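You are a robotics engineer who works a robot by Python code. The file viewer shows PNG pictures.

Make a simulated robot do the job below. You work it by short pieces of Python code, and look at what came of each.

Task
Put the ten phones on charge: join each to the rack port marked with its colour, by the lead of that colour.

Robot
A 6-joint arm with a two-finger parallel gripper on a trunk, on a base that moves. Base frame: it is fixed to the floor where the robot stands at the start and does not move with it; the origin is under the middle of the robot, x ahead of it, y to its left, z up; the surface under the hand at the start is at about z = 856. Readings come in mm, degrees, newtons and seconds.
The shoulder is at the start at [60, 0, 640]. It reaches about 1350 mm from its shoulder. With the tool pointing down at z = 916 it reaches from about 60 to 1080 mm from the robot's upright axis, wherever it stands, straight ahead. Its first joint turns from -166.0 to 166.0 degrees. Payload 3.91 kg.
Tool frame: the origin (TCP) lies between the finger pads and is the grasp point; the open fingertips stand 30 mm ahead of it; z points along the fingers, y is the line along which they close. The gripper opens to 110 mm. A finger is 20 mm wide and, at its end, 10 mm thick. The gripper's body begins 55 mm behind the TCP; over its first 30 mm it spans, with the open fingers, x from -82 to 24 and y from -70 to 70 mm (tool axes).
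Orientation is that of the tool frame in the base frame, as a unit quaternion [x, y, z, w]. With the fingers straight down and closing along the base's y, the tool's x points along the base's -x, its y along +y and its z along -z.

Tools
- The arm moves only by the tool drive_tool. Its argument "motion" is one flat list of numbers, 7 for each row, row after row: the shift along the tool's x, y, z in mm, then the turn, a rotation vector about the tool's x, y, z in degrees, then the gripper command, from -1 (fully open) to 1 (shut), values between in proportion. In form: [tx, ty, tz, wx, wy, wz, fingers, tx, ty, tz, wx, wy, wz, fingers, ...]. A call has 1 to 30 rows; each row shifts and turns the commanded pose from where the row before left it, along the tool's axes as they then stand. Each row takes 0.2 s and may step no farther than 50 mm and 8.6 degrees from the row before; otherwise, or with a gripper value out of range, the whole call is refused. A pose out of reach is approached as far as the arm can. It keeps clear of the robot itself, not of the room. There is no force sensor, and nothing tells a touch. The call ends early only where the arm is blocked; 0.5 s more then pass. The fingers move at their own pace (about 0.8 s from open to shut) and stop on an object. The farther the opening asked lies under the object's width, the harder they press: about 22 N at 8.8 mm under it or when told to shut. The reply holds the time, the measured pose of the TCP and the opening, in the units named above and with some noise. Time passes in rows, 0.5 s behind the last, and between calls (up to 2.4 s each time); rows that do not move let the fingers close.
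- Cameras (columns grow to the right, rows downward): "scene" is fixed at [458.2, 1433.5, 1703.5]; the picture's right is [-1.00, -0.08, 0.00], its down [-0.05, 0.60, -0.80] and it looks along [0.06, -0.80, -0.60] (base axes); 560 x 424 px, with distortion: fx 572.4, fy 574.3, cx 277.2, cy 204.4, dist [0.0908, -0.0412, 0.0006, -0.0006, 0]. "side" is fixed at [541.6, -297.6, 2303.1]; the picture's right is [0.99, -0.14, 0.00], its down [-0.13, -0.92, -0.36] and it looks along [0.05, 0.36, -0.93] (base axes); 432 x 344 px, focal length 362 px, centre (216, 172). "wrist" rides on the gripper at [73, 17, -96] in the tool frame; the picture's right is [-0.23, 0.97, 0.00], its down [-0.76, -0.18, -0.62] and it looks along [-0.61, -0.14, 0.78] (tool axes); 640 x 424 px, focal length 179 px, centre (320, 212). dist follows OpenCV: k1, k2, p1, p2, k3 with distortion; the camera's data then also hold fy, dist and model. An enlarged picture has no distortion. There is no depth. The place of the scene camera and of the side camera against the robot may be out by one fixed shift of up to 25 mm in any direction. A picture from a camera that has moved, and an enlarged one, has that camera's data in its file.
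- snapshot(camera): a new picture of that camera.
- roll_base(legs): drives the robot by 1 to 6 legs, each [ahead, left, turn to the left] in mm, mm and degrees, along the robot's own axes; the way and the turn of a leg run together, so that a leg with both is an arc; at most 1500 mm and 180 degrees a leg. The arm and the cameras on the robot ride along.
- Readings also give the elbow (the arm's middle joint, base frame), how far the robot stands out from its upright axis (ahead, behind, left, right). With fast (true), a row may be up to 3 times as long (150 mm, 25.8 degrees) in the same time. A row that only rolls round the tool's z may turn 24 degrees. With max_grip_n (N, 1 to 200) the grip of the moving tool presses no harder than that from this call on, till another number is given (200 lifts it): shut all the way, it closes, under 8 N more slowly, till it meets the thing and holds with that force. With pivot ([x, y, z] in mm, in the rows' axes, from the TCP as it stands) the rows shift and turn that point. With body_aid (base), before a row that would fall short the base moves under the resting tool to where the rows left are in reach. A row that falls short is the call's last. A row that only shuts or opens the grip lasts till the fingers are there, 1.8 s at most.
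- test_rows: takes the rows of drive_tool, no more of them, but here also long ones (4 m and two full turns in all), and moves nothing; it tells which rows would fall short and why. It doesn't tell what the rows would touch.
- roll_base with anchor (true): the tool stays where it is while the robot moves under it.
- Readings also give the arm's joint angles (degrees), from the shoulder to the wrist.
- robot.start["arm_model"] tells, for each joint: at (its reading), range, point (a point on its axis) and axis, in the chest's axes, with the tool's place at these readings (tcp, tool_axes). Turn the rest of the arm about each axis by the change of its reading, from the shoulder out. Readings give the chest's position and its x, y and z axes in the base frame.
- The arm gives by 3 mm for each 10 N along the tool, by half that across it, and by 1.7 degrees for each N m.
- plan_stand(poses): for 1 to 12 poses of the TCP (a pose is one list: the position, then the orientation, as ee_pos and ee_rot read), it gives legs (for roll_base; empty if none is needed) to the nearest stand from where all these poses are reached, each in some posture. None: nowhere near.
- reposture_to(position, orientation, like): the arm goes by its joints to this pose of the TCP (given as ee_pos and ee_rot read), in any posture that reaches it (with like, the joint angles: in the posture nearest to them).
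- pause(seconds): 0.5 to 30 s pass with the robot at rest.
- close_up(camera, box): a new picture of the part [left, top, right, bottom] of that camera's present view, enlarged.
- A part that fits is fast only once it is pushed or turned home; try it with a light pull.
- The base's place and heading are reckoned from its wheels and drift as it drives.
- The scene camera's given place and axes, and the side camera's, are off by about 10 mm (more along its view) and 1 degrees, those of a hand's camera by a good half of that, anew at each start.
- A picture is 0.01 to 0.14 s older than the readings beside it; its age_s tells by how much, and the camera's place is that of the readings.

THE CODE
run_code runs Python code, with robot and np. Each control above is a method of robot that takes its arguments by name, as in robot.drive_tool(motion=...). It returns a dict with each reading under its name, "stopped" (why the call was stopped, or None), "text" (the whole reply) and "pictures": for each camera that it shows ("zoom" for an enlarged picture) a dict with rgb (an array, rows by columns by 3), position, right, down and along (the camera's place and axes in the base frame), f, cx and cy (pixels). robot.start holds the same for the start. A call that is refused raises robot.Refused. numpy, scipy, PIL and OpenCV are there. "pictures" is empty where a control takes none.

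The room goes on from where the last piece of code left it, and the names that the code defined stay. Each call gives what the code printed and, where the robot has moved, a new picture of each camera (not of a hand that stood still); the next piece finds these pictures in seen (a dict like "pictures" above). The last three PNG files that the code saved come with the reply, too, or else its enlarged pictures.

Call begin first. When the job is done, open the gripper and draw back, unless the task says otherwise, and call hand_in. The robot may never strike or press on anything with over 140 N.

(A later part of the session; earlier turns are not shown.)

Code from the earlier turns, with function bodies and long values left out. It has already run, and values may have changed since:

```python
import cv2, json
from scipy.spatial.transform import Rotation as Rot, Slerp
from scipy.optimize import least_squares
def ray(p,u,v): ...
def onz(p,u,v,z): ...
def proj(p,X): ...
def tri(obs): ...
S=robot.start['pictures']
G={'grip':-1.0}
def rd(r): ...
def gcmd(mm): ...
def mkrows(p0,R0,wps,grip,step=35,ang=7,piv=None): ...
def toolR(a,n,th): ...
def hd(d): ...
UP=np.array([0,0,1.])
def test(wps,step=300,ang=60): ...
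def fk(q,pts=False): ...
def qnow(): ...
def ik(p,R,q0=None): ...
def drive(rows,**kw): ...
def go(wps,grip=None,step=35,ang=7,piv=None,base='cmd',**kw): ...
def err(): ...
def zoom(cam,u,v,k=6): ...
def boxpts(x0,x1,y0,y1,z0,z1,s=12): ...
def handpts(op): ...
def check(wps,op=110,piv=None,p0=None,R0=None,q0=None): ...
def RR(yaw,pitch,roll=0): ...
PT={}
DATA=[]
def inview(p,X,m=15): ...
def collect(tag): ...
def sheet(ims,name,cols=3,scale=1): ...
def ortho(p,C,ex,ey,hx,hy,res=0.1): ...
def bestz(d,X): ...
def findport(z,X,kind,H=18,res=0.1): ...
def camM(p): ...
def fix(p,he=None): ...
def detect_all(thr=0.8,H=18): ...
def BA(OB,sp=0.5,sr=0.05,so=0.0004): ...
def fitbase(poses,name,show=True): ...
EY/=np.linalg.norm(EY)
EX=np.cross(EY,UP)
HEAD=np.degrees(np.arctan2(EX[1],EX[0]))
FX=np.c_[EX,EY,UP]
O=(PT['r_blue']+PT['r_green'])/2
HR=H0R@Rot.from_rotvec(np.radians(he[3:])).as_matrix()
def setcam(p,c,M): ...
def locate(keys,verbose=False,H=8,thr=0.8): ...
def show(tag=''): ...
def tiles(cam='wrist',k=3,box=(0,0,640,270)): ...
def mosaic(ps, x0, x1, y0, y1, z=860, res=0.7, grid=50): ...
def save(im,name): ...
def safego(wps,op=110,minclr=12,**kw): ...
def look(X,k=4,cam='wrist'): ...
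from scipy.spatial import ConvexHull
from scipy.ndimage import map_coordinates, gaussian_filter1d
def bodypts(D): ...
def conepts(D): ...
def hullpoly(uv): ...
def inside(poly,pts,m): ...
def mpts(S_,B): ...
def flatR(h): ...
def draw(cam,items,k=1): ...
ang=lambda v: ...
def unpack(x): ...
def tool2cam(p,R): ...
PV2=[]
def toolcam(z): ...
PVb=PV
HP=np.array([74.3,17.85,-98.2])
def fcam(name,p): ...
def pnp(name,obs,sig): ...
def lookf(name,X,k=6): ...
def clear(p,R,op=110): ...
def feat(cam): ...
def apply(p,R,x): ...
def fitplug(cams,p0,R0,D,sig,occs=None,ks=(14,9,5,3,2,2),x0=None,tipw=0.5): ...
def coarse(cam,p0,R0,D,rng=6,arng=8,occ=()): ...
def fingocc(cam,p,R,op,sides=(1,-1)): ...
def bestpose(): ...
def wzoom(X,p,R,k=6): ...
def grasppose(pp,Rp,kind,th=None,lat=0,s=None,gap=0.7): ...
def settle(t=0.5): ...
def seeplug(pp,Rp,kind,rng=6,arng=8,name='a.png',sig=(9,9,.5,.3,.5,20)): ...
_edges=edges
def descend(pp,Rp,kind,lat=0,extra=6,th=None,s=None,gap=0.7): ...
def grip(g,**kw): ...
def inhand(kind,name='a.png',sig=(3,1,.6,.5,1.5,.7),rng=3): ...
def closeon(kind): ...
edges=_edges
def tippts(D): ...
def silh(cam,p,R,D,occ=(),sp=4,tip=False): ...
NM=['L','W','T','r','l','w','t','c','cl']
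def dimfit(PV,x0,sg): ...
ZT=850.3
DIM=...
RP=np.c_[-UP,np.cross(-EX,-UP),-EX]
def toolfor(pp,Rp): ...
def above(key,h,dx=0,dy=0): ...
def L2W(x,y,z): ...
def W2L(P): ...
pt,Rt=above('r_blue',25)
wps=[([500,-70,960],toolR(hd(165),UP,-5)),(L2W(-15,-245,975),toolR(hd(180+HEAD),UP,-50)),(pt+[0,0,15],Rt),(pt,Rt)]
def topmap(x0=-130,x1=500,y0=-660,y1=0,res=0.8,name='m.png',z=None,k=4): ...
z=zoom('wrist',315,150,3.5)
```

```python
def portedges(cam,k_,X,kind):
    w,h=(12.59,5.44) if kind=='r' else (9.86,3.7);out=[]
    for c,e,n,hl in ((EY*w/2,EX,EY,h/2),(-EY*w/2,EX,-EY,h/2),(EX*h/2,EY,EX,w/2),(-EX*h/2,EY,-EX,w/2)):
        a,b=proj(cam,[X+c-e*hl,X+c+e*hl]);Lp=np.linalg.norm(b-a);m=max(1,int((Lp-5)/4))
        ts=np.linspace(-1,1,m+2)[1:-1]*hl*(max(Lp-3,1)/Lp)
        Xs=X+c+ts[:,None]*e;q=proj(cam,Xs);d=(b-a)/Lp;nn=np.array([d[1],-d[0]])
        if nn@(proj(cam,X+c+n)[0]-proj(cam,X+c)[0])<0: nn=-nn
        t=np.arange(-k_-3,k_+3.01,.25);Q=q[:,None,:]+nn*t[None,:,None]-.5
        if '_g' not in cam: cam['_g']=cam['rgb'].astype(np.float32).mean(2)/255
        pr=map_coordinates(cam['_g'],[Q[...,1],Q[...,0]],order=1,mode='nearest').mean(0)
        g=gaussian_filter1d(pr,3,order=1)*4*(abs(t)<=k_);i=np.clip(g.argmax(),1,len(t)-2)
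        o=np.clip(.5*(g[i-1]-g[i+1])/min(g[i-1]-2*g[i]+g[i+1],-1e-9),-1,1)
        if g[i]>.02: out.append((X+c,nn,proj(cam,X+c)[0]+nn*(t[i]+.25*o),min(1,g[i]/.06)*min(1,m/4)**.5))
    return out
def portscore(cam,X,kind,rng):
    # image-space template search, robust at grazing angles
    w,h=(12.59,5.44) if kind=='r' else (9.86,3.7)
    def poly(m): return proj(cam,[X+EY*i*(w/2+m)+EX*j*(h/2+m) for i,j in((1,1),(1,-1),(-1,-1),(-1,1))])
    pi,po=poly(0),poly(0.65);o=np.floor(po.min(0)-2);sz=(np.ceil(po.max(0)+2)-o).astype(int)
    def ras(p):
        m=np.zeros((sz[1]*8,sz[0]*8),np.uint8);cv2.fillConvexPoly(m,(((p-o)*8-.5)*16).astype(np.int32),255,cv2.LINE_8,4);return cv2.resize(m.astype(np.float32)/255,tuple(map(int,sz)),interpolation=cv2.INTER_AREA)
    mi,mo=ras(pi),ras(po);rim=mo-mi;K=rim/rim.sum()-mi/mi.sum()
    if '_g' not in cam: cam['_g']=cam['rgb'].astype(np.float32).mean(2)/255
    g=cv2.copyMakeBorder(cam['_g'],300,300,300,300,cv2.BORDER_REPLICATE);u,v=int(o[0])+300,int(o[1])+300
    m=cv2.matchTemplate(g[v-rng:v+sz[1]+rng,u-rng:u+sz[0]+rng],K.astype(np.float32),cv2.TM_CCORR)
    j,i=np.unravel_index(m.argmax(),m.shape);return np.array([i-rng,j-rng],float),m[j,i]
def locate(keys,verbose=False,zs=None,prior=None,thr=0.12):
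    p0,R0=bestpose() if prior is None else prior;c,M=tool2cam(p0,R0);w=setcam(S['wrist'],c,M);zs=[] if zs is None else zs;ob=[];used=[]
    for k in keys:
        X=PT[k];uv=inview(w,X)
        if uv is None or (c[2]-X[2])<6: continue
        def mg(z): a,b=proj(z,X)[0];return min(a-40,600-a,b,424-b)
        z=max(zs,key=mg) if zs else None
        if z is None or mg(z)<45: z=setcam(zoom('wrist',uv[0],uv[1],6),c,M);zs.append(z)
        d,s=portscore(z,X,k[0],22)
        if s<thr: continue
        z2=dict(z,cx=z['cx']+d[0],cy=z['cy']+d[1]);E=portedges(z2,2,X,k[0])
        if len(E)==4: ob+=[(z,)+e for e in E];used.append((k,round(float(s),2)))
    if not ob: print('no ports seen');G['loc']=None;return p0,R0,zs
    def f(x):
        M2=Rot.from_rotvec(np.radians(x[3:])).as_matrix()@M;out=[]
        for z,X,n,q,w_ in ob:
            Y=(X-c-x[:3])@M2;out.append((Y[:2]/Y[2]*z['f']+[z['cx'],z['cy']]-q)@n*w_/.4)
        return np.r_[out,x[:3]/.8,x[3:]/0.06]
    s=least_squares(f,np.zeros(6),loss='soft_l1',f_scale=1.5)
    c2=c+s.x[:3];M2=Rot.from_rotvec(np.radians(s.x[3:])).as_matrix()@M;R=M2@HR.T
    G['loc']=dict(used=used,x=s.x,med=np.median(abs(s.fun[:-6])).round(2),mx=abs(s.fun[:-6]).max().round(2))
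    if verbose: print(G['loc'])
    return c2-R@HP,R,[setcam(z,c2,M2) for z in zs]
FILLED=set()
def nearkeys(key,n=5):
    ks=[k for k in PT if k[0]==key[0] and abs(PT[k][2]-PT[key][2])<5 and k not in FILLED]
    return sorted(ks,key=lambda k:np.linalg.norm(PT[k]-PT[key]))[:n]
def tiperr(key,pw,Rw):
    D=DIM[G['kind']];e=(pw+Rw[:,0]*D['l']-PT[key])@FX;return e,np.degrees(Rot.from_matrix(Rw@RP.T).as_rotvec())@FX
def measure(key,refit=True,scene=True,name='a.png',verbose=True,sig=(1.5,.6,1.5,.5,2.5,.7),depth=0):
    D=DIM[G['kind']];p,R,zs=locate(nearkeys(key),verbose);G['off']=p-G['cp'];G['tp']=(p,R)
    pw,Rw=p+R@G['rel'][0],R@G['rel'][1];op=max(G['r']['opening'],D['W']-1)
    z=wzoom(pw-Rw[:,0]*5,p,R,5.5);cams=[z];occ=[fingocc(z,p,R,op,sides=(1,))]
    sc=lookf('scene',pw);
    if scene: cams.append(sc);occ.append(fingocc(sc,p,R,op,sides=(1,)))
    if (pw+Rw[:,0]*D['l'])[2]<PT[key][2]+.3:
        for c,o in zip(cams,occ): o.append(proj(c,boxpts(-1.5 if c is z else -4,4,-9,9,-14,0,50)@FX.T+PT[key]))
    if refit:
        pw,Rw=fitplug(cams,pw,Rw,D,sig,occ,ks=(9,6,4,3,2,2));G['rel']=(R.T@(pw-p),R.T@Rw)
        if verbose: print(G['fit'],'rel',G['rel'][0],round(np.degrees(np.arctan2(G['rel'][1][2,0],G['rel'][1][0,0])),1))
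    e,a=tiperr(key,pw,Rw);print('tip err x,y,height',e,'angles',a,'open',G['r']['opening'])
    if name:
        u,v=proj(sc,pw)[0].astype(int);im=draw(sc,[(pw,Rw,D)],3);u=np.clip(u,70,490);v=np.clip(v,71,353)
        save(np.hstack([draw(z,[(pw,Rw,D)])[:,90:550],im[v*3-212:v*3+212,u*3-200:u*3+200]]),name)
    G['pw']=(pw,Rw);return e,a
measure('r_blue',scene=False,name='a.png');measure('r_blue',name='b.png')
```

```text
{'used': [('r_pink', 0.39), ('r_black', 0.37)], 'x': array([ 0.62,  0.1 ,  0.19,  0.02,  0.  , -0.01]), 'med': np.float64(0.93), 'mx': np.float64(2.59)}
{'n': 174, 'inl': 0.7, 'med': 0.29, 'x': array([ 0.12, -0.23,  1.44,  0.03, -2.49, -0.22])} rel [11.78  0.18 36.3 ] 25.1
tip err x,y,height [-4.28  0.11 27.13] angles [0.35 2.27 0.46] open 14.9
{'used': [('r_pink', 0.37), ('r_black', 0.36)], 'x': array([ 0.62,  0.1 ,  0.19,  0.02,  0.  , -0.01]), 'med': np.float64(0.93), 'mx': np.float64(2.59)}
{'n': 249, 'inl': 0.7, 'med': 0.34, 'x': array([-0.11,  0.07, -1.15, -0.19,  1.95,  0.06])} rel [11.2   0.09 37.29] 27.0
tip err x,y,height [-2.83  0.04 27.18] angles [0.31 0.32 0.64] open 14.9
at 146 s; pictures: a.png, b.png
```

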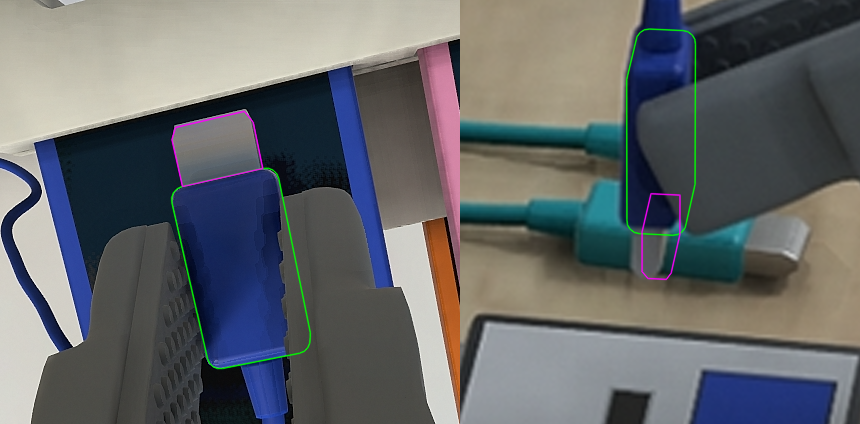

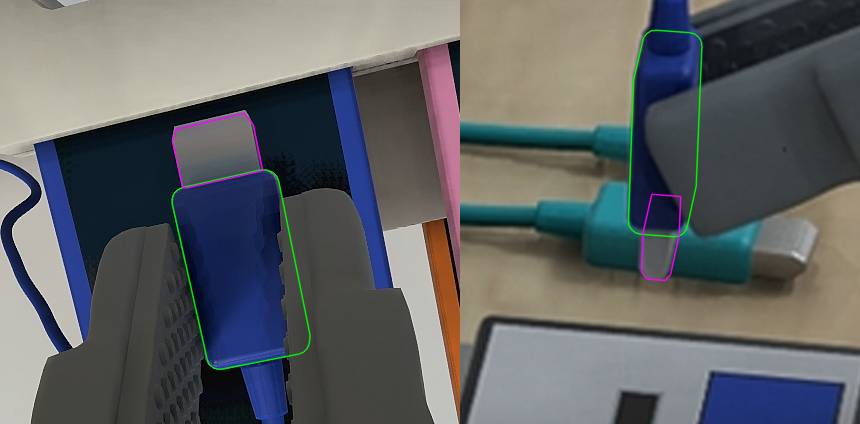

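```python
p,R=bestpose();ims=[]
for k in nearkeys('r_blue'):
    z=wzoom(PT[k],p,R,6);d,s=portscore(z,PT[k],'r',22);z2=dict(z,cx=z['cx']+d[0],cy=z['cy']+d[1]);E=portedges(z2,2,PT[k],'r');print(k,d,s,len(E),[np.round((e[2]-proj(z2,e[0])[0])@e[1],2) for e in E])
    im=cv2.resize(z['rgb'],None,fx=3,fy=3,interpolation=cv2.INTER_CUBIC)
    for cam,col in((z,(255,0,0)),(z2,(0,255,0))):
        cv2.polylines(im,[((proj(cam,[PT[k]+EY*i*6.3+EX*j*2.72 for i,j in((1,1),(1,-1),(-1,-1),(-1,1))])*3-.5)*16).astype(np.int32)],True,col,1,cv2.LINE_AA,4)
    ims.append(im[636-130:636+130,960-250:960+250])
sheet(ims,'a.png',2)
```

```text
r_blue [10. -4.] 0.3635115 3 [np.float64(1.5), np.float64(0.35), np.float64(0.35)]
r_orange [12. -5.] 0.33055127 3 [np.float64(-0.49), np.float64(0.45), np.float64(0.45)]
r_teal [-6. -1.] 0.34803864 3 [np.float64(-0.1), np.float64(0.65), np.float64(0.43)]
r_pink [ 2. -4.] 0.4025967 4 [np.float64(1.01), np.float64(0.75), np.float64(0.55), np.float64(0.37)]
r_black [11. -7.] 0.35904276 4 [np.float64(-1.5), np.float64(1.94), np.float64(0.54), np.float64(0.52)]
at 146 s; pictures: a.png
```

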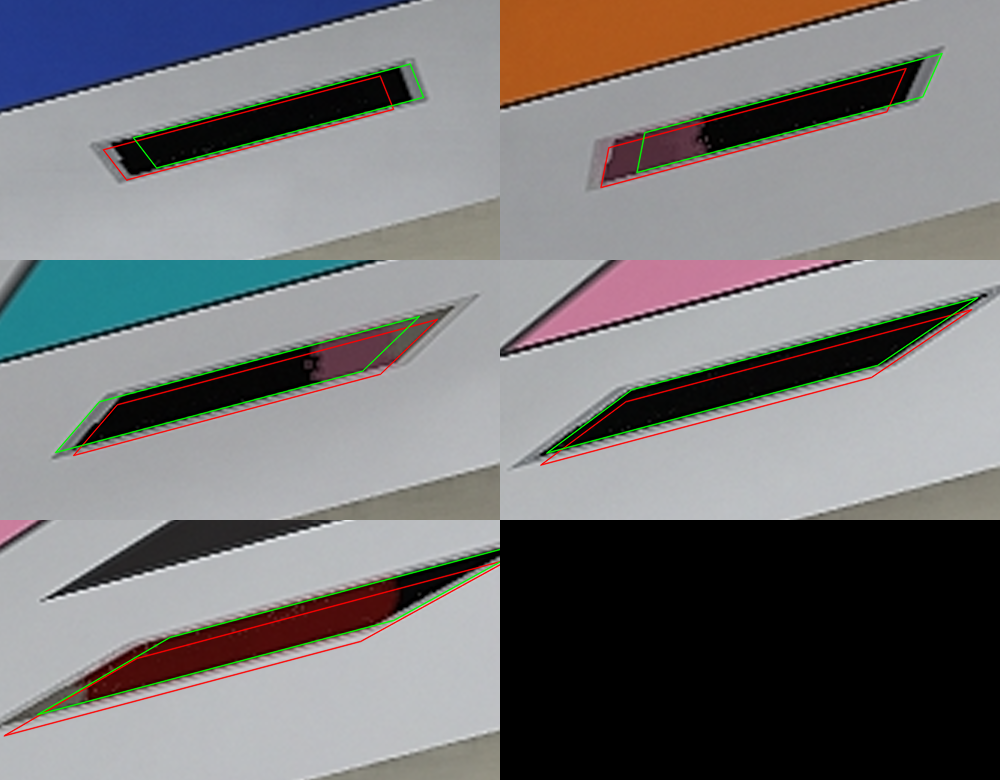

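```python
def portscore(cam,X,kind,rng):
    w,h=(12.59,5.44) if kind=='r' else (9.86,3.7)
    if '_g' not in cam: cam['_g']=cam['rgb'].astype(np.float32).mean(2)/255
    g=np.arange(-rng,rng+.1,.5);dd=np.array(np.meshgrid(g,g)).reshape(2,-1).T;tot=[]
    for c,e,n,hl in ((EY*w/2,EX,EY,h/2),(-EY*w/2,EX,-EY,h/2),(EX*h/2,EY,EX,w/2),(-EX*h/2,EY,-EX,w/2)):
        q=proj(cam,X+c+np.linspace(-.7,.7,7)[:,None]*hl*e);d=q[-1]-q[0];d/=np.linalg.norm(d);nn=np.array([d[1],-d[0]])
        if nn@(proj(cam,X+c+n)[0]-proj(cam,X+c)[0])<0: nn=-nn
        Q=q[None]+dd[:,None]-.5
        sm=lambda Q:map_coordinates(cam['_g'],[Q[...,1],Q[...,0]],order=1,mode='nearest').mean(1)
        tot.append(sm(Q+1.3*nn)-sm(Q-1.3*nn))
    s=np.sqrt(np.clip(tot,0,None)).mean(0)**2*(np.min(tot,0)>0.01);i=s.argmax();return dd[i],s[i]
e,a=measure('r_blue',name=None)
def servo(key,h,dx=0,dy=0,step=6):
    pt,Rt=above(key,h,dx,dy);p,R=G['tp'];dR=Rt@R.T
    if np.degrees(Rot.from_matrix(dR).magnitude())<.35:
        tip=p+R@(G['rel'][0]+G['rel'][1][:,0]*DIM[G['kind']]['l']);go([(G['cp']+PT[key]+UP*h+EX*dx+EY*dy-tip,G['cR'])],step=step)
    else: go([(G['cp']+pt-p,dR@G['cR'])],step=step)
    settle(.7)
servo('r_blue',4);e,a=measure('r_blue')
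```

```text
{'used': [('r_teal', 0.28), ('r_pink', 0.47), ('r_black', 0.5)], 'x': array([ 0.09, -0.23,  0.25,  0.07,  0.  , -0.01]), 'med': np.float64(0.95), 'mx': np.float64(5.38)}
{'n': 254, 'inl': 0.73, 'med': 0.37, 'x': array([ 0.01,  0.04, -0.54, -0.21,  0.16, -0.01])} rel [10.96  0.04 37.77] 27.2
tip err x,y,height [-2.76 -0.37 27.19] angles [0.36 0.17 0.85] open 14.9
{'used': [('r_teal', 0.16), ('r_pink', 0.16), ('r_black', 0.21)], 'x': array([ 1.1 , -0.67, -1.06,  1.37,  0.  , -0.03]), 'med': np.float64(6.58), 'mx': np.float64(19.59)}
{'n': 238, 'inl': 0.63, 'med': 0.43, 'x': array([-0.02, -0.04,  1.04,  0.06, -0.12,  0.04])} rel [11.42  0.09 36.84] 27.1
tip err x,y,height [0.13 0.75 2.17] angles [ 1.33  0.32 -0.26] open 14.9
at 148 s; pictures: scene, wrist, side, a.png
```

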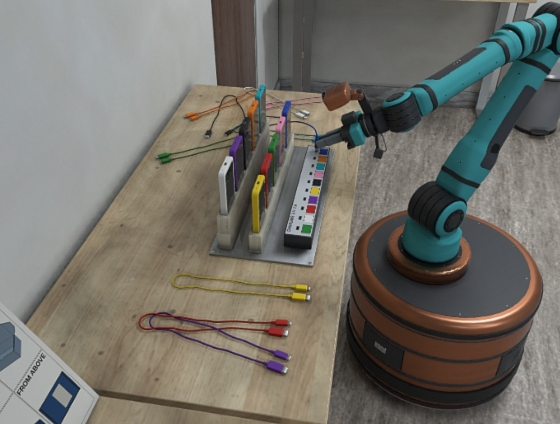

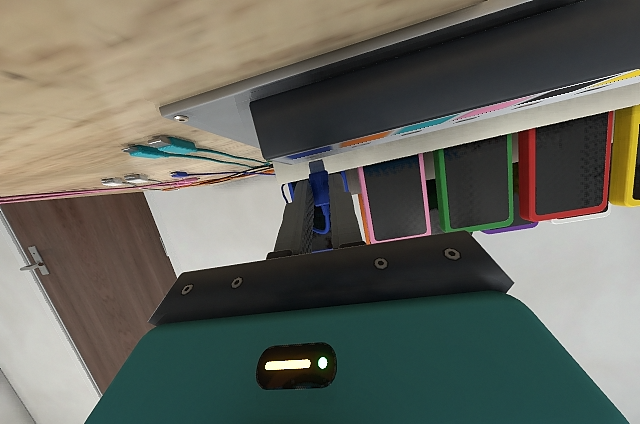

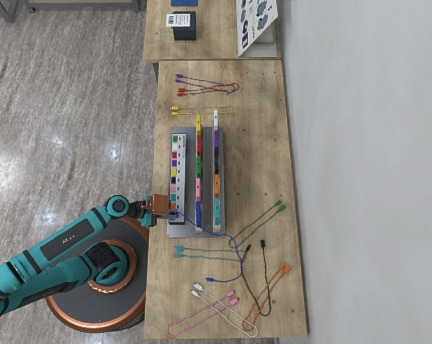

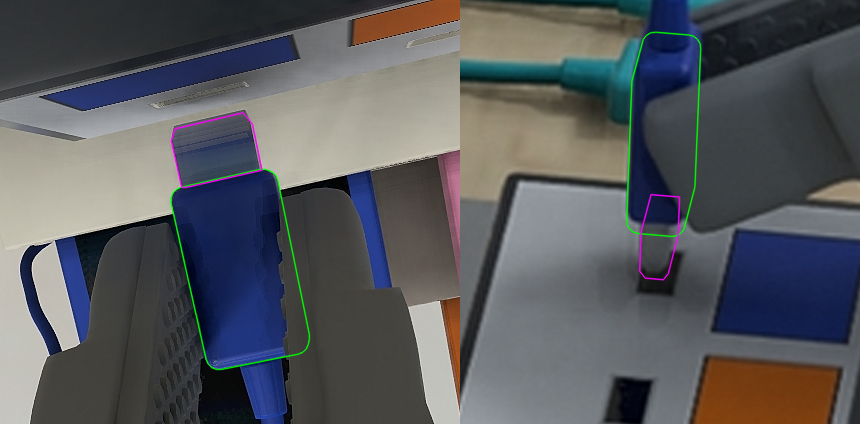

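```python
OB=detect_all(0.8,14)
def exactcam(i):
    d=DATA[i];c,M=camM(fix(d['w']));ob=[o for o in OB if o[0]==i];X=np.array([PT[o[1]] for o in ob]);xy=np.array([o[2:4] for o in ob])
    def f(x):
        Y=(X-c-x[:3])@(Rot.from_rotvec(np.radians(x[3:])).as_matrix()@M);return np.r_[((Y[:,:2]/Y[:,2:]-xy)/.0002).ravel(),x[:3]/2,x[3:]/.1]
    s=least_squares(f,np.zeros(6),loss='soft_l1');return [setcam(z,c+s.x[:3],Rot.from_rotvec(np.radians(s.x[3:])).as_matrix()@M) for z in d['zs']]
EC=[exactcam(i) for i in range(len(DATA))]
def ruler(im,hx,hy,res,st=5):
    im=im.copy()
    for a in np.arange(-(hx//st)*st,hx,st):
        u=int(round((a+hx)/res));cv2.line(im,(u,0),(u,8),(255,0,0),1);cv2.putText(im,'%d'%a,(u-8,20),0,.35,(255,0,0),1)
    for a in np.arange(-(hy//st)*st,hy,st):
        v=int(round((a+hy)/res));cv2.line(im,(0,v),(8,v),(255,0,0),1);cv2.putText(im,'%d'%a,(10,v+4),0,.35,(255,0,0),1)
    return im
ims=[]
for i in (0,1,5):
    z=bestz({'zs':EC[i]},PT['r_teal']-EX*10);ims.append(ruler(ortho(z,PT['r_teal'],EY,EX,40,40,.16),40,40,.16))
for i in (7,10,8):
    X=PT['p_pink']-EX*6.5-UP*15;z=bestz({'zs':EC[i]},X);ims.append(ruler(ortho(z,PT['p_pink']-EX*6.5,EY,-UP,40,40,.16),40,40,.16))
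sheet(ims,'a.png',3)
```

```text
at 148 s; pictures: a.png
```

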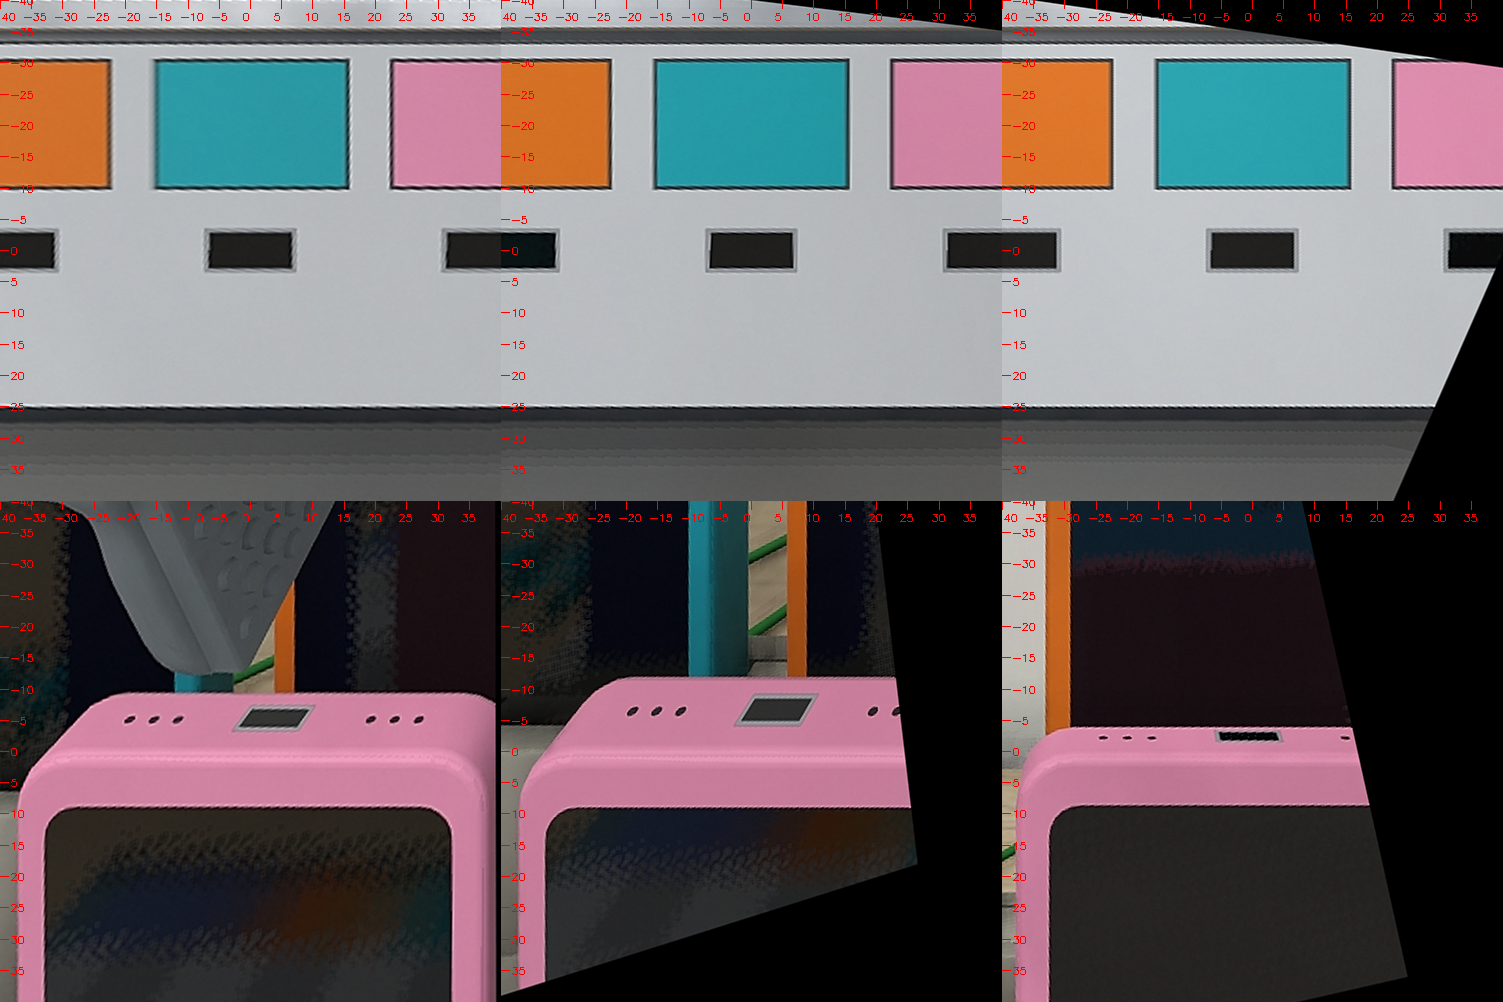

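```python
LP=np.array([6.3,32.5,8.9,-30.6,-9.8,15.7,0.2,25.])
def lmarks(LP):
    dx,hw,tz,s0,s1,sw,dz,fe=LP;P_=[];T_=[];N_=[];K_=[]
    def add(a,b,n,kind,st):
        L=np.linalg.norm(b-a);m=max(1,int(round(L/st)))
        for t in (np.arange(m)+.5)/m: P_.append(a+(b-a)*t);T_.append((b-a)/L);N_.append(n);K_.append(kind)
    for k,X in PT.items():
        if k[0]=='p' and k!='p_black':
            c=X-EX*dx
            add(c-UP*tz-EY*25,c-UP*tz+EY*25,UP,0,5)
            for s in(-1,1): add(c+EY*s*hw-UP*16,c+EY*s*hw-UP*96,EY*s,0,5)
        if k[0]=='r':
            c=X-UP*dz
            for s in(-1,1): add(c+EY*s*sw-EX*28,c+EY*s*sw-EX*12,EY*s,1,4)
            add(c+EX*s1-EY*12,c+EX*s1+EY*12,EX,1,6)
            add(c+EX*fe-EY*15,c+EX*fe+EY*15,-EX,1,10)
    return np.array(P_),np.array(T_),np.array(N_),np.array(K_)
def lmvis(cam,LM,occ=()):
    P_,T_,N_,K_=LM;c=cam['position'];d=(P_-c)@cam['along'];uv=proj(cam,P_);h,w=cam['rgb'].shape[:2]
    ok=(d>30)&(uv[:,0]>12)&(uv[:,0]<w-12)&(uv[:,1]>12)&(uv[:,1]<h-12)
    cl=W2L(c);Pl=np.c_[(P_-O)@FX[:,:2],P_[:,2]]
    ok&=np.where(K_==0,Pl[:,0]-cl[0]>30,cl[2]-Pl[:,2]>10)
    t=(92-cl[0])/(Pl[:,0]-cl[0]+1e-9);ok&=~((Pl[:,0]>120)&(cl[0]<92)&((cl[2]+t*(Pl[:,2]-cl[2])<1017)|(cl[2]+(79-cl[0])/(Pl[:,0]-cl[0]+1e-9)*(Pl[:,2]-cl[2])<1017)))
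    ok&=~((Pl[:,0]>120)&(Pl[:,2]<975))&~((K_==0)&(Pl[:,2]<935))
    # hand mask in the full wrist picture
    U=(uv-[cam['cx'],cam['cy']])/cam['f']*178.9+[320,212];ok&=U[:,1]<268-(U[:,0]-170)*0.125
    idx=np.where(ok)[0]
    for o in occ:
        if len(idx): idx=idx[~inside(hullpoly(o),uv[idx],8)]
    return idx
def lmedges(cam,LM,idx,k):
    P_,T_,N_,K_=[a[idx] for a in LM];q=proj(cam,P_);tg=proj(cam,P_+T_)-q;sc=np.linalg.norm(tg,axis=1);tg/=sc[:,None];n=np.c_[tg[:,1],-tg[:,0]]
    n*=np.sign(((proj(cam,P_+N_*.5)-q)*n).sum(1))[:,None]
    t=np.arange(-k-3,k+3.01,.25);F=feat(cam);pr=0
    for o in(-1,-.5,0,.5,1):
        Q=q[:,None]+n[:,None]*t[None,:,None]+(tg*np.minimum(sc*1.2,5)[:,None]*o)[:,None]-.5
        pr=pr+np.stack([map_coordinates(F[...,c],[Q[...,1],Q[...,0]],order=1,mode='nearest') for c in range(3)],-1)/5
    g=gaussian_filter1d(pr,3.2,axis=1,order=1)*4;g=np.where((K_==0)[:,None],np.linalg.norm(g,axis=2)*(g.sum(2)>0),g.sum(2)/1.73)
    i=np.clip((g*(abs(t)<=k)).argmax(1),1,len(t)-2);ar=np.arange(len(i));a,b,c=g[ar,i-1],g[ar,i],g[ar,i+1]
    d=t[i]+.25*np.clip(.5*(a-c)/np.minimum(a-2*b+c,-1e-9),-1,1)
    return q+n*d[:,None],n,np.clip((b-.015)/.04,0,1)*(abs(d)<k-.2)
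for it in range(3):
    LM=lmarks(LP);E=[]
    for zs in EC:
        for z in zs:
            idx=lmvis(z,LM)
            if len(idx): E.append((z,idx)+lmedges(z,LM,idx,3))
    def f(x):
        P_=lmarks(x)[0];return np.concatenate([((proj(z,P_[idx])-q)*n).sum(1)*w for z,idx,q,n,w in E])
    s=least_squares(f,LP,loss='cauchy',f_scale=.3);LP=s.x;print(LP,len(s.fun),np.median(abs(s.fun[s.fun!=0])))
LM=lmarks(LP)
def cauchy(npri,c2):
    def rho(z):
        n=len(z)-npri;r_=np.array([z,np.ones_like(z),np.zeros_like(z)]);t=1+z[:n]/c2;r_[0,:n]=c2*np.log(t);r_[1,:n]=1/t;return r_
    return rho
def handocc(cam,p,R):
    oc=fingocc(cam,p,R,G['r']['opening'])
    if G.get('kind'):
        D=DIM[G['kind']];oc.append(proj(cam,(boxpts(-60,D['l'],-D['W']/2,D['W']/2,-4.5,4.5,100)@G['rel'][1].T+G['rel'][0])@R.T+p))
    return oc
def locate(verbose=False,name=None):
    p0,R0=bestpose();c,M=tool2cam(p0,R0)
    zs=[setcam(zoom('wrist',u,v,k),c,M) for u,v,k in((320,150,3),(110,170,3),(530,130,3))]
    for z in zs: feat(z)
    idxs=[lmvis(z,LM,handocc(z,p0,R0)) for z in zs];x=np.zeros(6)
    def cams(x): return [setcam(z,c+x[:3],Rot.from_rotvec(np.radians(x[3:])).as_matrix()@M) for z in zs]
    for k in (9,5,3,2):
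        E=[(i,idx)+lmedges(z,LM,idx,k) for i,(z,idx) in enumerate(zip(cams(x),idxs)) if len(idx)]
        def f(x):
            cs=cams(x);return np.concatenate([((proj(cs[i],LM[0][idx])-q)*n).sum(1)*w for i,idx,q,n,w in E]+[x[:3]/1.,x[3:]/.07])
        s=least_squares(f,x,loss=cauchy(6,(k*.2)**2));x=s.x
    r_=abs(s.fun[:-6]);r_=r_[r_>0];G['loc']=dict(n=len(r_),inl=round(float((r_<.5).mean()),2),med=round(float(np.median(r_)),2),x=x)
    if verbose: print('loc',G['loc'])
    cs=cams(x)
    if name:
        ims=[]
        for z,idx in zip(cs,idxs):
            im=z['rgb'].copy()
            for u,v in proj(z,LM[0][idx]): cv2.circle(im,(int(u),int(v)),1,(0,255,0),-1)
            ims.append(im)
        sheet(ims,name,2)
    c2,M2=camM(cs[0]);R=M2@HR.T;return c2-R@HP,R
def measure(key,refit=True,scene=True,name='a.png',verbose=True,sig=(1.5,.6,1.5,.5,2.5,.7)):
    D=DIM[G['kind']];p,R=locate(verbose);G['off']=p-G['cp'];G['tp']=(p,R)
    pw,Rw=p+R@G['rel'][0],R@G['rel'][1];op=max(G['r']['opening'],D['W']-1)
    z=wzoom(pw-Rw[:,0]*5,p,R,5.5);cams=[z];occ=[fingocc(z,p,R,op,sides=(1,))]
    sc=lookf('scene',pw);
    if scene: cams.append(sc);occ.append(fingocc(sc,p,R,op,sides=(1,)))
    if (pw+Rw[:,0]*D['l'])[2]<PT[key][2]+.3:
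        for c,o in zip(cams,occ): o.append(proj(c,boxpts(-2,2,-7,7,-14,0.3,50)@FX.T+PT[key]))
    if refit:
        pw,Rw=fitplug(cams,pw,Rw,D,sig,occ,ks=(9,6,4,3,2,2));G['rel']=(R.T@(pw-p),R.T@Rw)
        if verbose: print('fit',G['fit'],'rel',G['rel'][0],round(np.degrees(np.arctan2(G['rel'][1][2,0],G['rel'][1][0,0])),1))
    e,a=tiperr(key,pw,Rw);print('tip err x,y,height',e,'angles',a,'off',G['off'],'open',G['r']['opening'])
    if name:
        u,v=proj(sc,pw)[0].astype(int);im=draw(sc,[(pw,Rw,D)],3);u=np.clip(u,70,490);v=np.clip(v,71,353)
        raw=cv2.resize(sc['rgb'],None,fx=3,fy=3,interpolation=cv2.INTER_CUBIC)
        save(np.hstack([draw(z,[(pw,Rw,D)])[:,90:550],im[v*3-212:v*3+212,u*3-140:u*3+140],raw[v*3-212:v*3+212,u*3-140:u*3+140]]),name)
    G['pw']=(pw,Rw);return e,a
locate(True,'b.png');e,a=measure('r_blue')
```

```text
[  7.02  32.5    8.34 -27.57  -9.72  15.72   0.36  25.04] 5196 0.11037794694806286
[   7.04   32.51    8.32 -835.89   -9.72   15.72    0.36   25.04] 5202 0.1178752835503063
[    7.04    32.51     8.32 -3347.41    -9.72    15.72     0.36    25.04] 5202 0.11813654979345262
loc {'n': 133, 'inl': 0.92, 'med': 0.15, 'x': array([-0.81, -0.11,  0.21,  0.02,  0.03, -0.01])}
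loc {'n': 133, 'inl': 0.92, 'med': 0.14, 'x': array([-0.81, -0.11,  0.21,  0.02,  0.03, -0.01])}
fit {'n': 253, 'inl': 0.78, 'med': 0.36, 'x': array([ 0.04,  0.24, -1.81, -0.17,  0.26,  0.07])} rel [10.63 -0.17 38.47] 27.3
tip err x,y,height [0.06 0.53 4.11] angles [-0.09 -0.06 -0.07] off [-3.74  0.4   2.34] open 14.9
at 148 s; pictures: b.png, a.png
```

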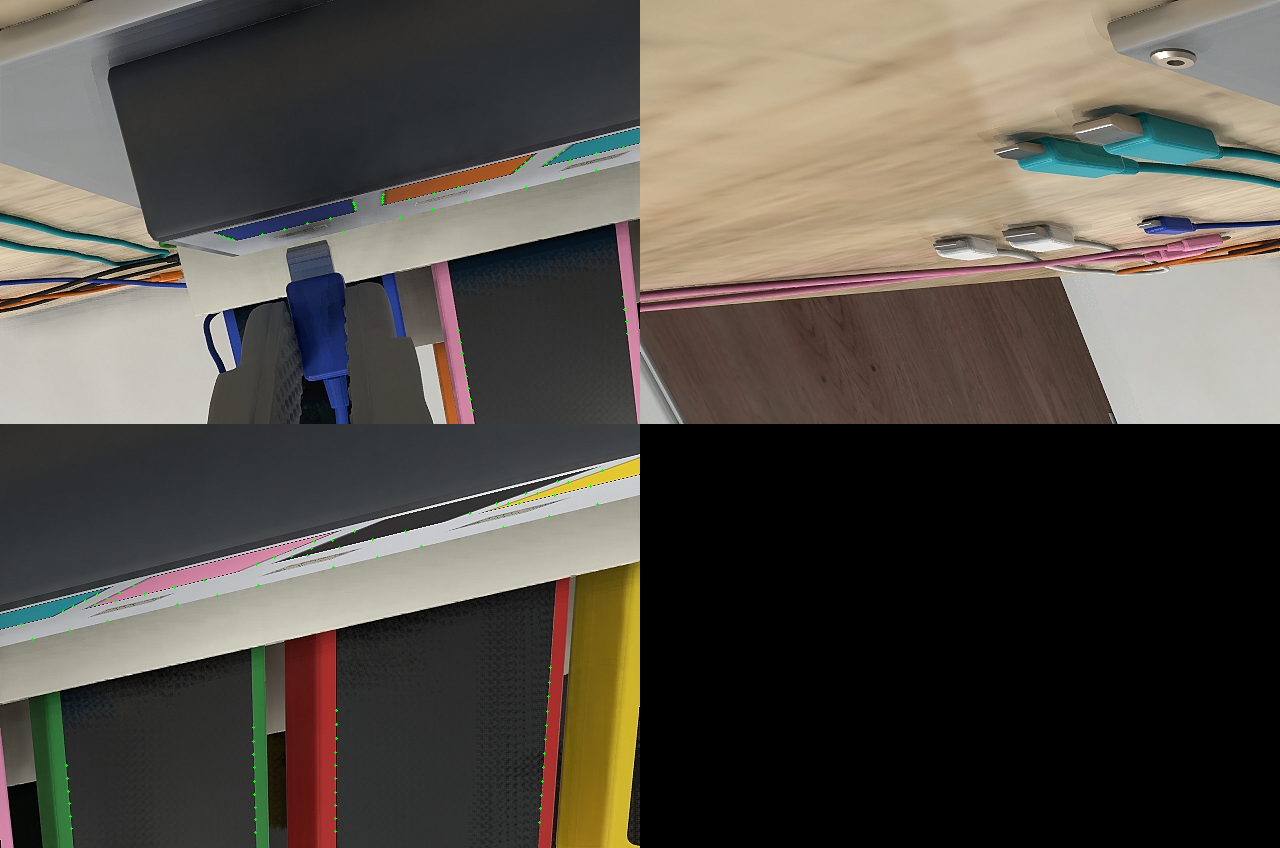

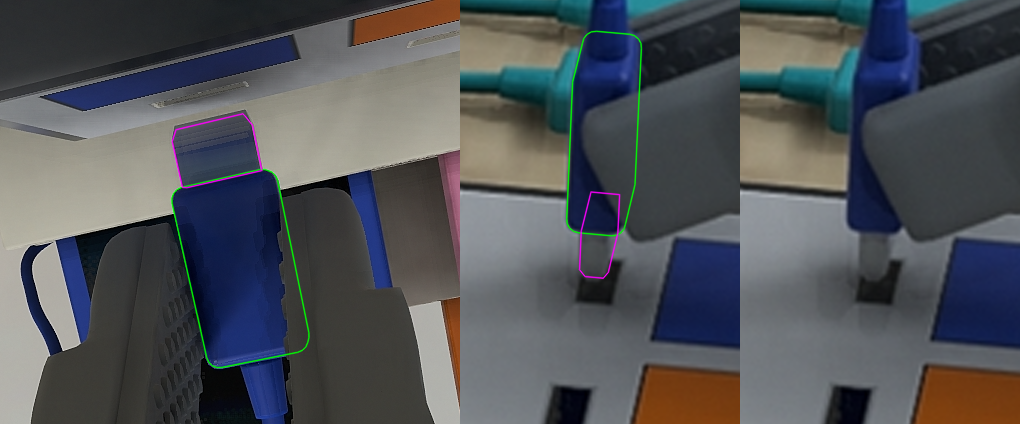

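```python
DIM['A']['l']=8.85;DIM['A']['cl']=2.0
servo('r_blue',1.0,step=2);e,a=measure('r_blue',name=None,verbose=False)
servo('r_blue',-3,step=1);e,a=measure('r_blue')
```

```text
tip err x,y,height [-0.24 -0.59  0.35] angles [-0.33 -0.31  0.12] off [-4.13 -0.14  1.68] open 14.9
loc {'n': 125, 'inl': 0.93, 'med': 0.16, 'x': array([-0.45, -0.26, -0.12,  0.1 , -0.02, -0.01])}
fit {'n': 189, 'inl': 0.82, 'med': 0.31, 'x': array([ 0.01,  0.05, -0.12, -0.07,  0.07,  0.1 ])} rel [10.54 -0.21 38.62] 27.6
tip err x,y,height [-0.17  0.21 -1.6 ] angles [ 0.02 -0.28  0.13] off [-4.55  0.08  2.97] open 14.9
at 151 s; pictures: scene, wrist, side, a.png
```

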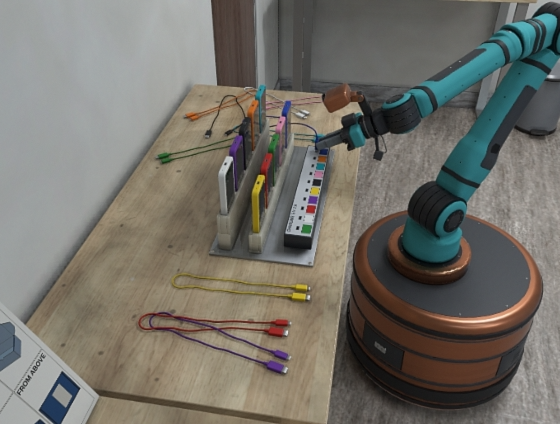

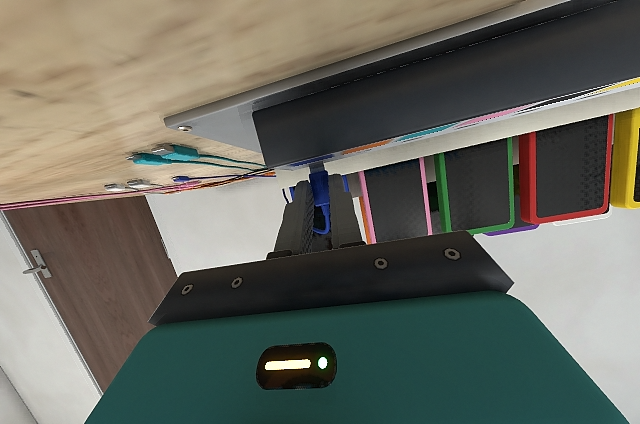

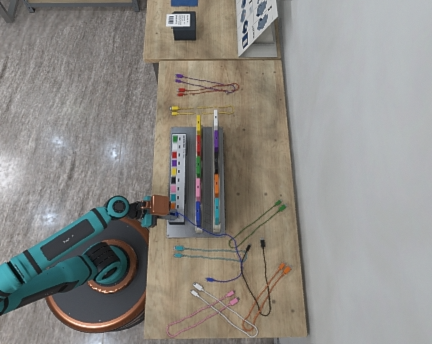

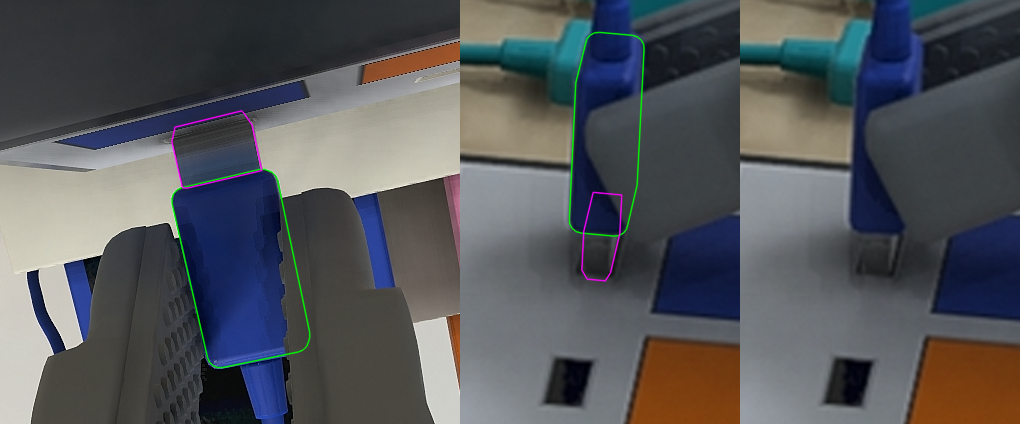

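```python
for i in range(4):
    go([(G['cp']-UP*2,G['cR'])],step=1);settle();e,a=measure('r_blue',verbose=False);print('   rel',G['rel'][0])
    if G['off'][2]>6: break
```

```text
tip err x,y,height [-0.23  0.09 -3.22] angles [ 0.24 -0.53  0.25] off [-4.8  -0.16  3.21] open 14.9
   rel [10.53 -0.19 38.62]
tip err x,y,height [-0.17  0.13 -4.07] angles [ 0.29 -0.59  0.37] off [-4.67 -0.2   4.31] open 14.9
   rel [10.58 -0.16 38.51]
tip err x,y,height [-0.21 -0.05 -4.92] angles [ 0.32 -0.72  0.43] off [-4.92 -0.34  5.36] open 14.9
   rel [10.55 -0.17 38.58]
tip err x,y,height [-0.35  0.2  -7.56] angles [ 0.22 -0.27  0.48] off [-4.14 -0.2   4.66] open 14.9
   rel [10.78 -0.05 37.84]
at 156 s; pictures: scene, wrist, side, a.png
```

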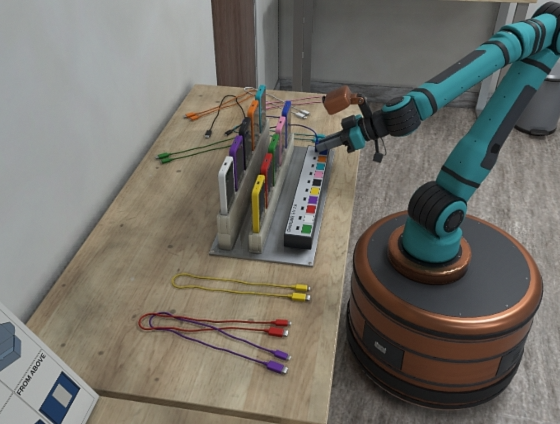

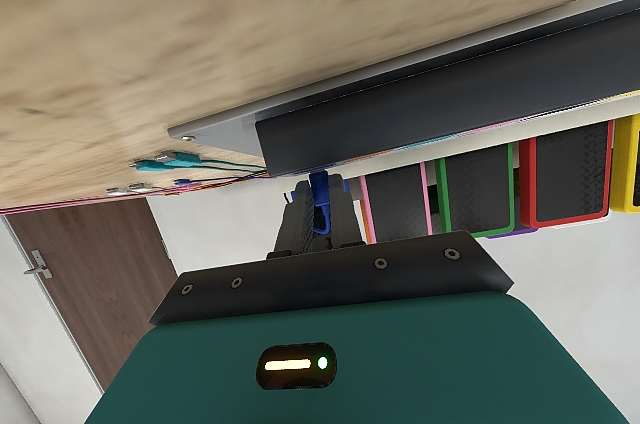

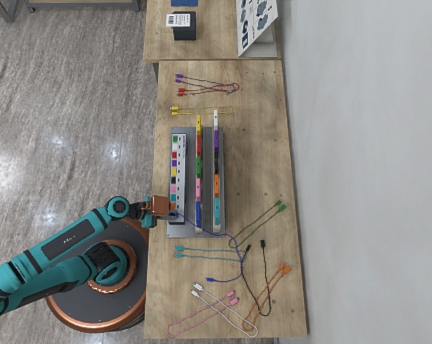

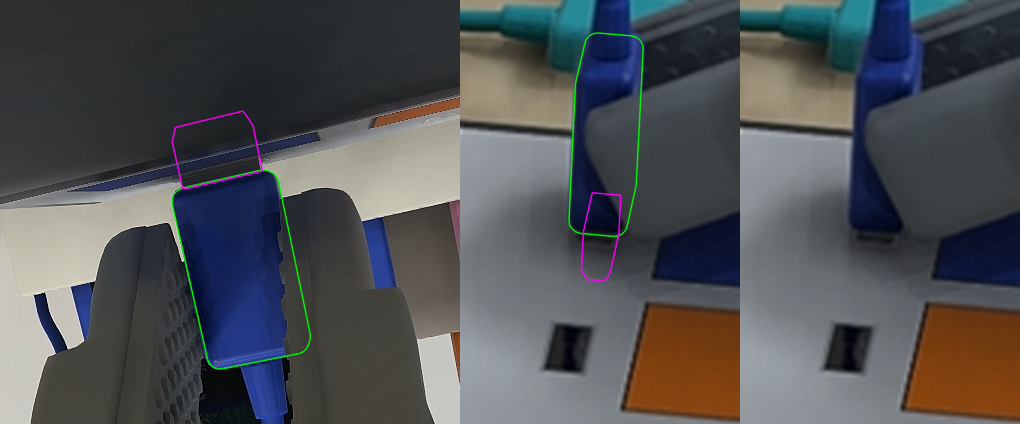

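```python
for i in range(3):
    go([(G['cp']-UP*1.5,G['cR'])],step=1);settle();e,a=measure('r_blue',verbose=False);print('   rel',G['rel'][0],G['loc'],G['p']-G['cp'])
    if G['off'][2]>7: break
```

```text
tip err x,y,height [-0.25  0.1  -8.83] angles [ 0.12 -0.32  0.37] off [-4.95  0.08  4.8 ] open 14.9
   rel [10.21 -0.25 38.63] {'n': 35, 'inl': 1.0, 'med': 0.06, 'x': array([-0.33, -0.03,  0.  , -0.  , -0.  ,  0.01])} [-4.46 -0.54  5.76]
tip err x,y,height [-0.21  0.29 -9.47] angles [ 0.25 -0.45  0.52] off [-4.54  0.06  5.6 ] open 14.9
   rel [10.48 -0.14 38.22] {'n': 35, 'inl': 1.0, 'med': 0.14, 'x': array([-0.37, -0.08, -0.  ,  0.  ,  0.  , -0.02])} [-4.56 -0.44  6.96]
tip err x,y,height [-0.25  0.19 -9.46] angles [ 0.07 -0.68  0.54] off [-4.78  0.15  7.01] open 14.9
   rel [10.43 -0.15 38.3 ] {'n': 34, 'inl': 1.0, 'med': 0.08, 'x': array([-0.97,  0.27,  0.  , -0.  , -0.01,  0.02])} [-2.96 -2.04  6.36]
at 159 s; pictures: scene, wrist, side, a.png
```

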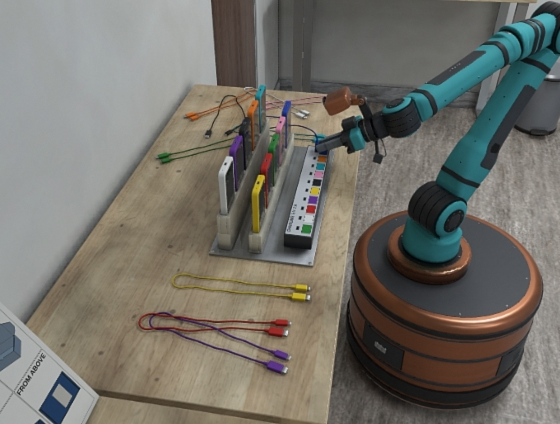

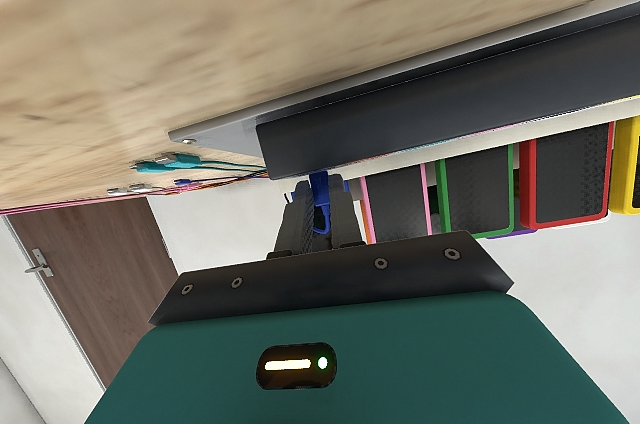

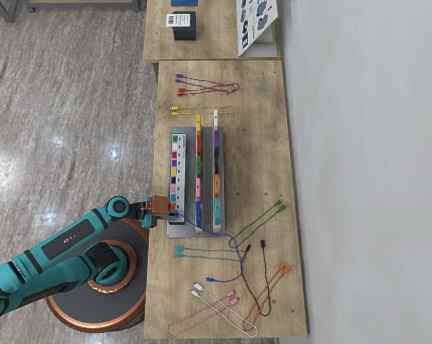

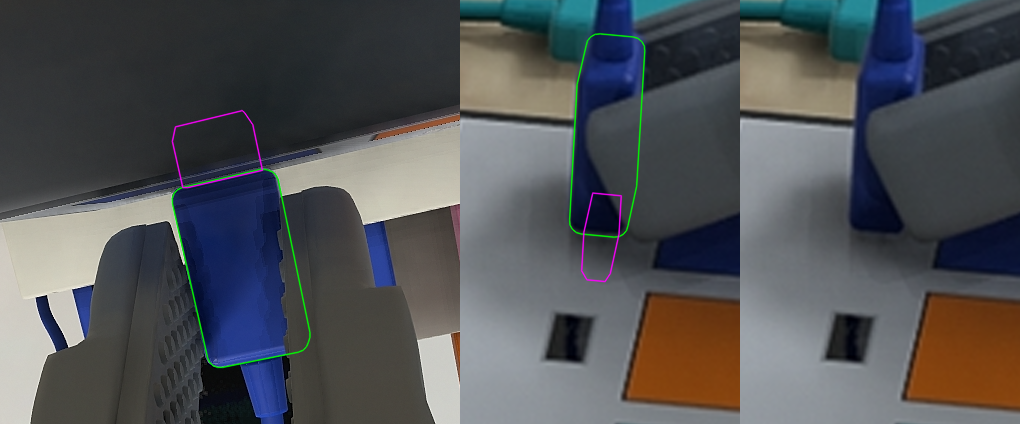

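```python
import inspect
def lmvis(cam,LM,occ=()):
    P_,T_,N_,K_=LM;c=cam['position'];d=(P_-c)@cam['along'];uv=proj(cam,P_);h,w=cam['rgb'].shape[:2]
    ok=(d>30)&(uv[:,0]>12)&(uv[:,0]<w-12)&(uv[:,1]>12)&(uv[:,1]<h-12)
    cl=W2L(c);Pl=np.c_[(P_-O)@FX[:,:2],P_[:,2]]
    ok&=np.where(K_==0,Pl[:,0]-cl[0]>30,cl[2]-Pl[:,2]>np.where(Pl[:,0]>20,4,10))
    t=(92-cl[0])/(Pl[:,0]-cl[0]+1e-9);ok&=~((Pl[:,0]>120)&(cl[0]<92)&((cl[2]+t*(Pl[:,2]-cl[2])<1017)|(cl[2]+(79-cl[0])/(Pl[:,0]-cl[0]+1e-9)*(Pl[:,2]-cl[2])<1017)))
    ok&=~((Pl[:,0]>120)&(Pl[:,2]<975))&~((K_==0)&(Pl[:,2]<935))
    U=(uv-[cam['cx'],cam['cy']])/cam['f']*178.9+[320,212];ok&=U[:,1]<268-(U[:,0]-170)*0.125
    idx=np.where(ok)[0]
    for o in occ:
        if len(idx): idx=idx[~inside(hullpoly(o),uv[idx],8)]
    return idx
home=G['cp'].copy()
for up in (5,6.2):
    go([(home+UP*up,G['cR'])],step=1.5);settle();e,a=measure('r_blue',verbose=False,name=None);print(G['loc'])
go([(home+UP*.5,G['cR'])],step=1.5);settle();e,a=measure('r_blue',verbose=False,name=None)
go([(home+UP*4,G['cR'])],step=2);grip(gcmd(24))
go([(G['cp']-EX*35+UP*12,G['cR'])],step=10);G['kind']=None;FILLED.add('r_blue')
go([(G['cp']-EX*10+UP*50,G['cR'])]);settle(1)
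def seated(key,name='a.png',cams=('scene',)):
    D=DIM['A' if key[0]=='r' else 'C'];p,R=locate();X=PT[key];z=wzoom(X+UP*12,p,R,5);sc=lookf('scene',X+UP*12)
    oc=[[proj(c,boxpts(-2,2,-7,7,-14,0.3,50)@FX.T+X)] for c in(z,sc)];oc[0]+=fingocc(z,p,R,G['r']['opening'])
    pw,Rw=fitplug([z,sc],X,RP,D,(2,.4,.4,1,1,1),oc,ks=(9,6,4,3,2,2),tipw=0)
    print(key,'front face',(pw-X)@FX,'angles',tiperr(key,pw,Rw)[1],G['fit']['inl'])
    u,v=proj(sc,X+UP*12)[0].astype(int);raw=cv2.resize(sc['rgb'],None,fx=3,fy=3,interpolation=cv2.INTER_CUBIC)
    if name: save(np.hstack([z['rgb'][:,120:520],draw(z,[(pw,Rw,D)])[:,170:470],raw[v*3-212:v*3+212,u*3-160:u*3+160]]),name)
seated('r_blue')
```

```text
tip err x,y,height [-0.12  0.15 -8.98] angles [-0.13 -0.08  0.62] off [-4.14  0.15  2.87] open 14.9
{'n': 47, 'inl': 0.98, 'med': 0.14, 'x': array([-0.43,  0.36,  0.76,  0.05, -0.01, -0.  ])}
tip err x,y,height [-0.15  0.16 -8.97] angles [-0.13  0.16  0.58] off [-4.24  0.25  1.79] open 14.9
{'n': 47, 'inl': 1.0, 'med': 0.09, 'x': array([-1.18,  0.06,  0.54,  0.03, -0.01,  0.02])}
tip err x,y,height [-0.15  0.4  -9.33] angles [ 0.   -0.67  0.72] off [-4.12  0.2   6.73] open 14.9
Traceback (most recent call last):
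  File "code43", line 28, in <module>
    seated('r_blue')
    ~~~~~~^^^^^^^^^^
  File "code43", line 25, in seated
    print(key,'front face',(pw-X)@FX,'angles',tiperr(key,pw,Rw)[1],G['fit']['inl'])
                                              ~~~~~~^^^^^^^^^^^
  File "code35", line 55, in tiperr
    D=DIM[G['kind']];e=(pw+Rw[:,0]*D['l']-PT[key])@FX;return e,np.degrees(Rot.from_matrix(Rw@RP.T).as_rotvec())@FX
      ~~~^^^^^^^^^^^
KeyError: None
at 168 s; pictures: scene, wrist, side, 698_zoom.png, 699_zoom.png, 700_zoom.png
```

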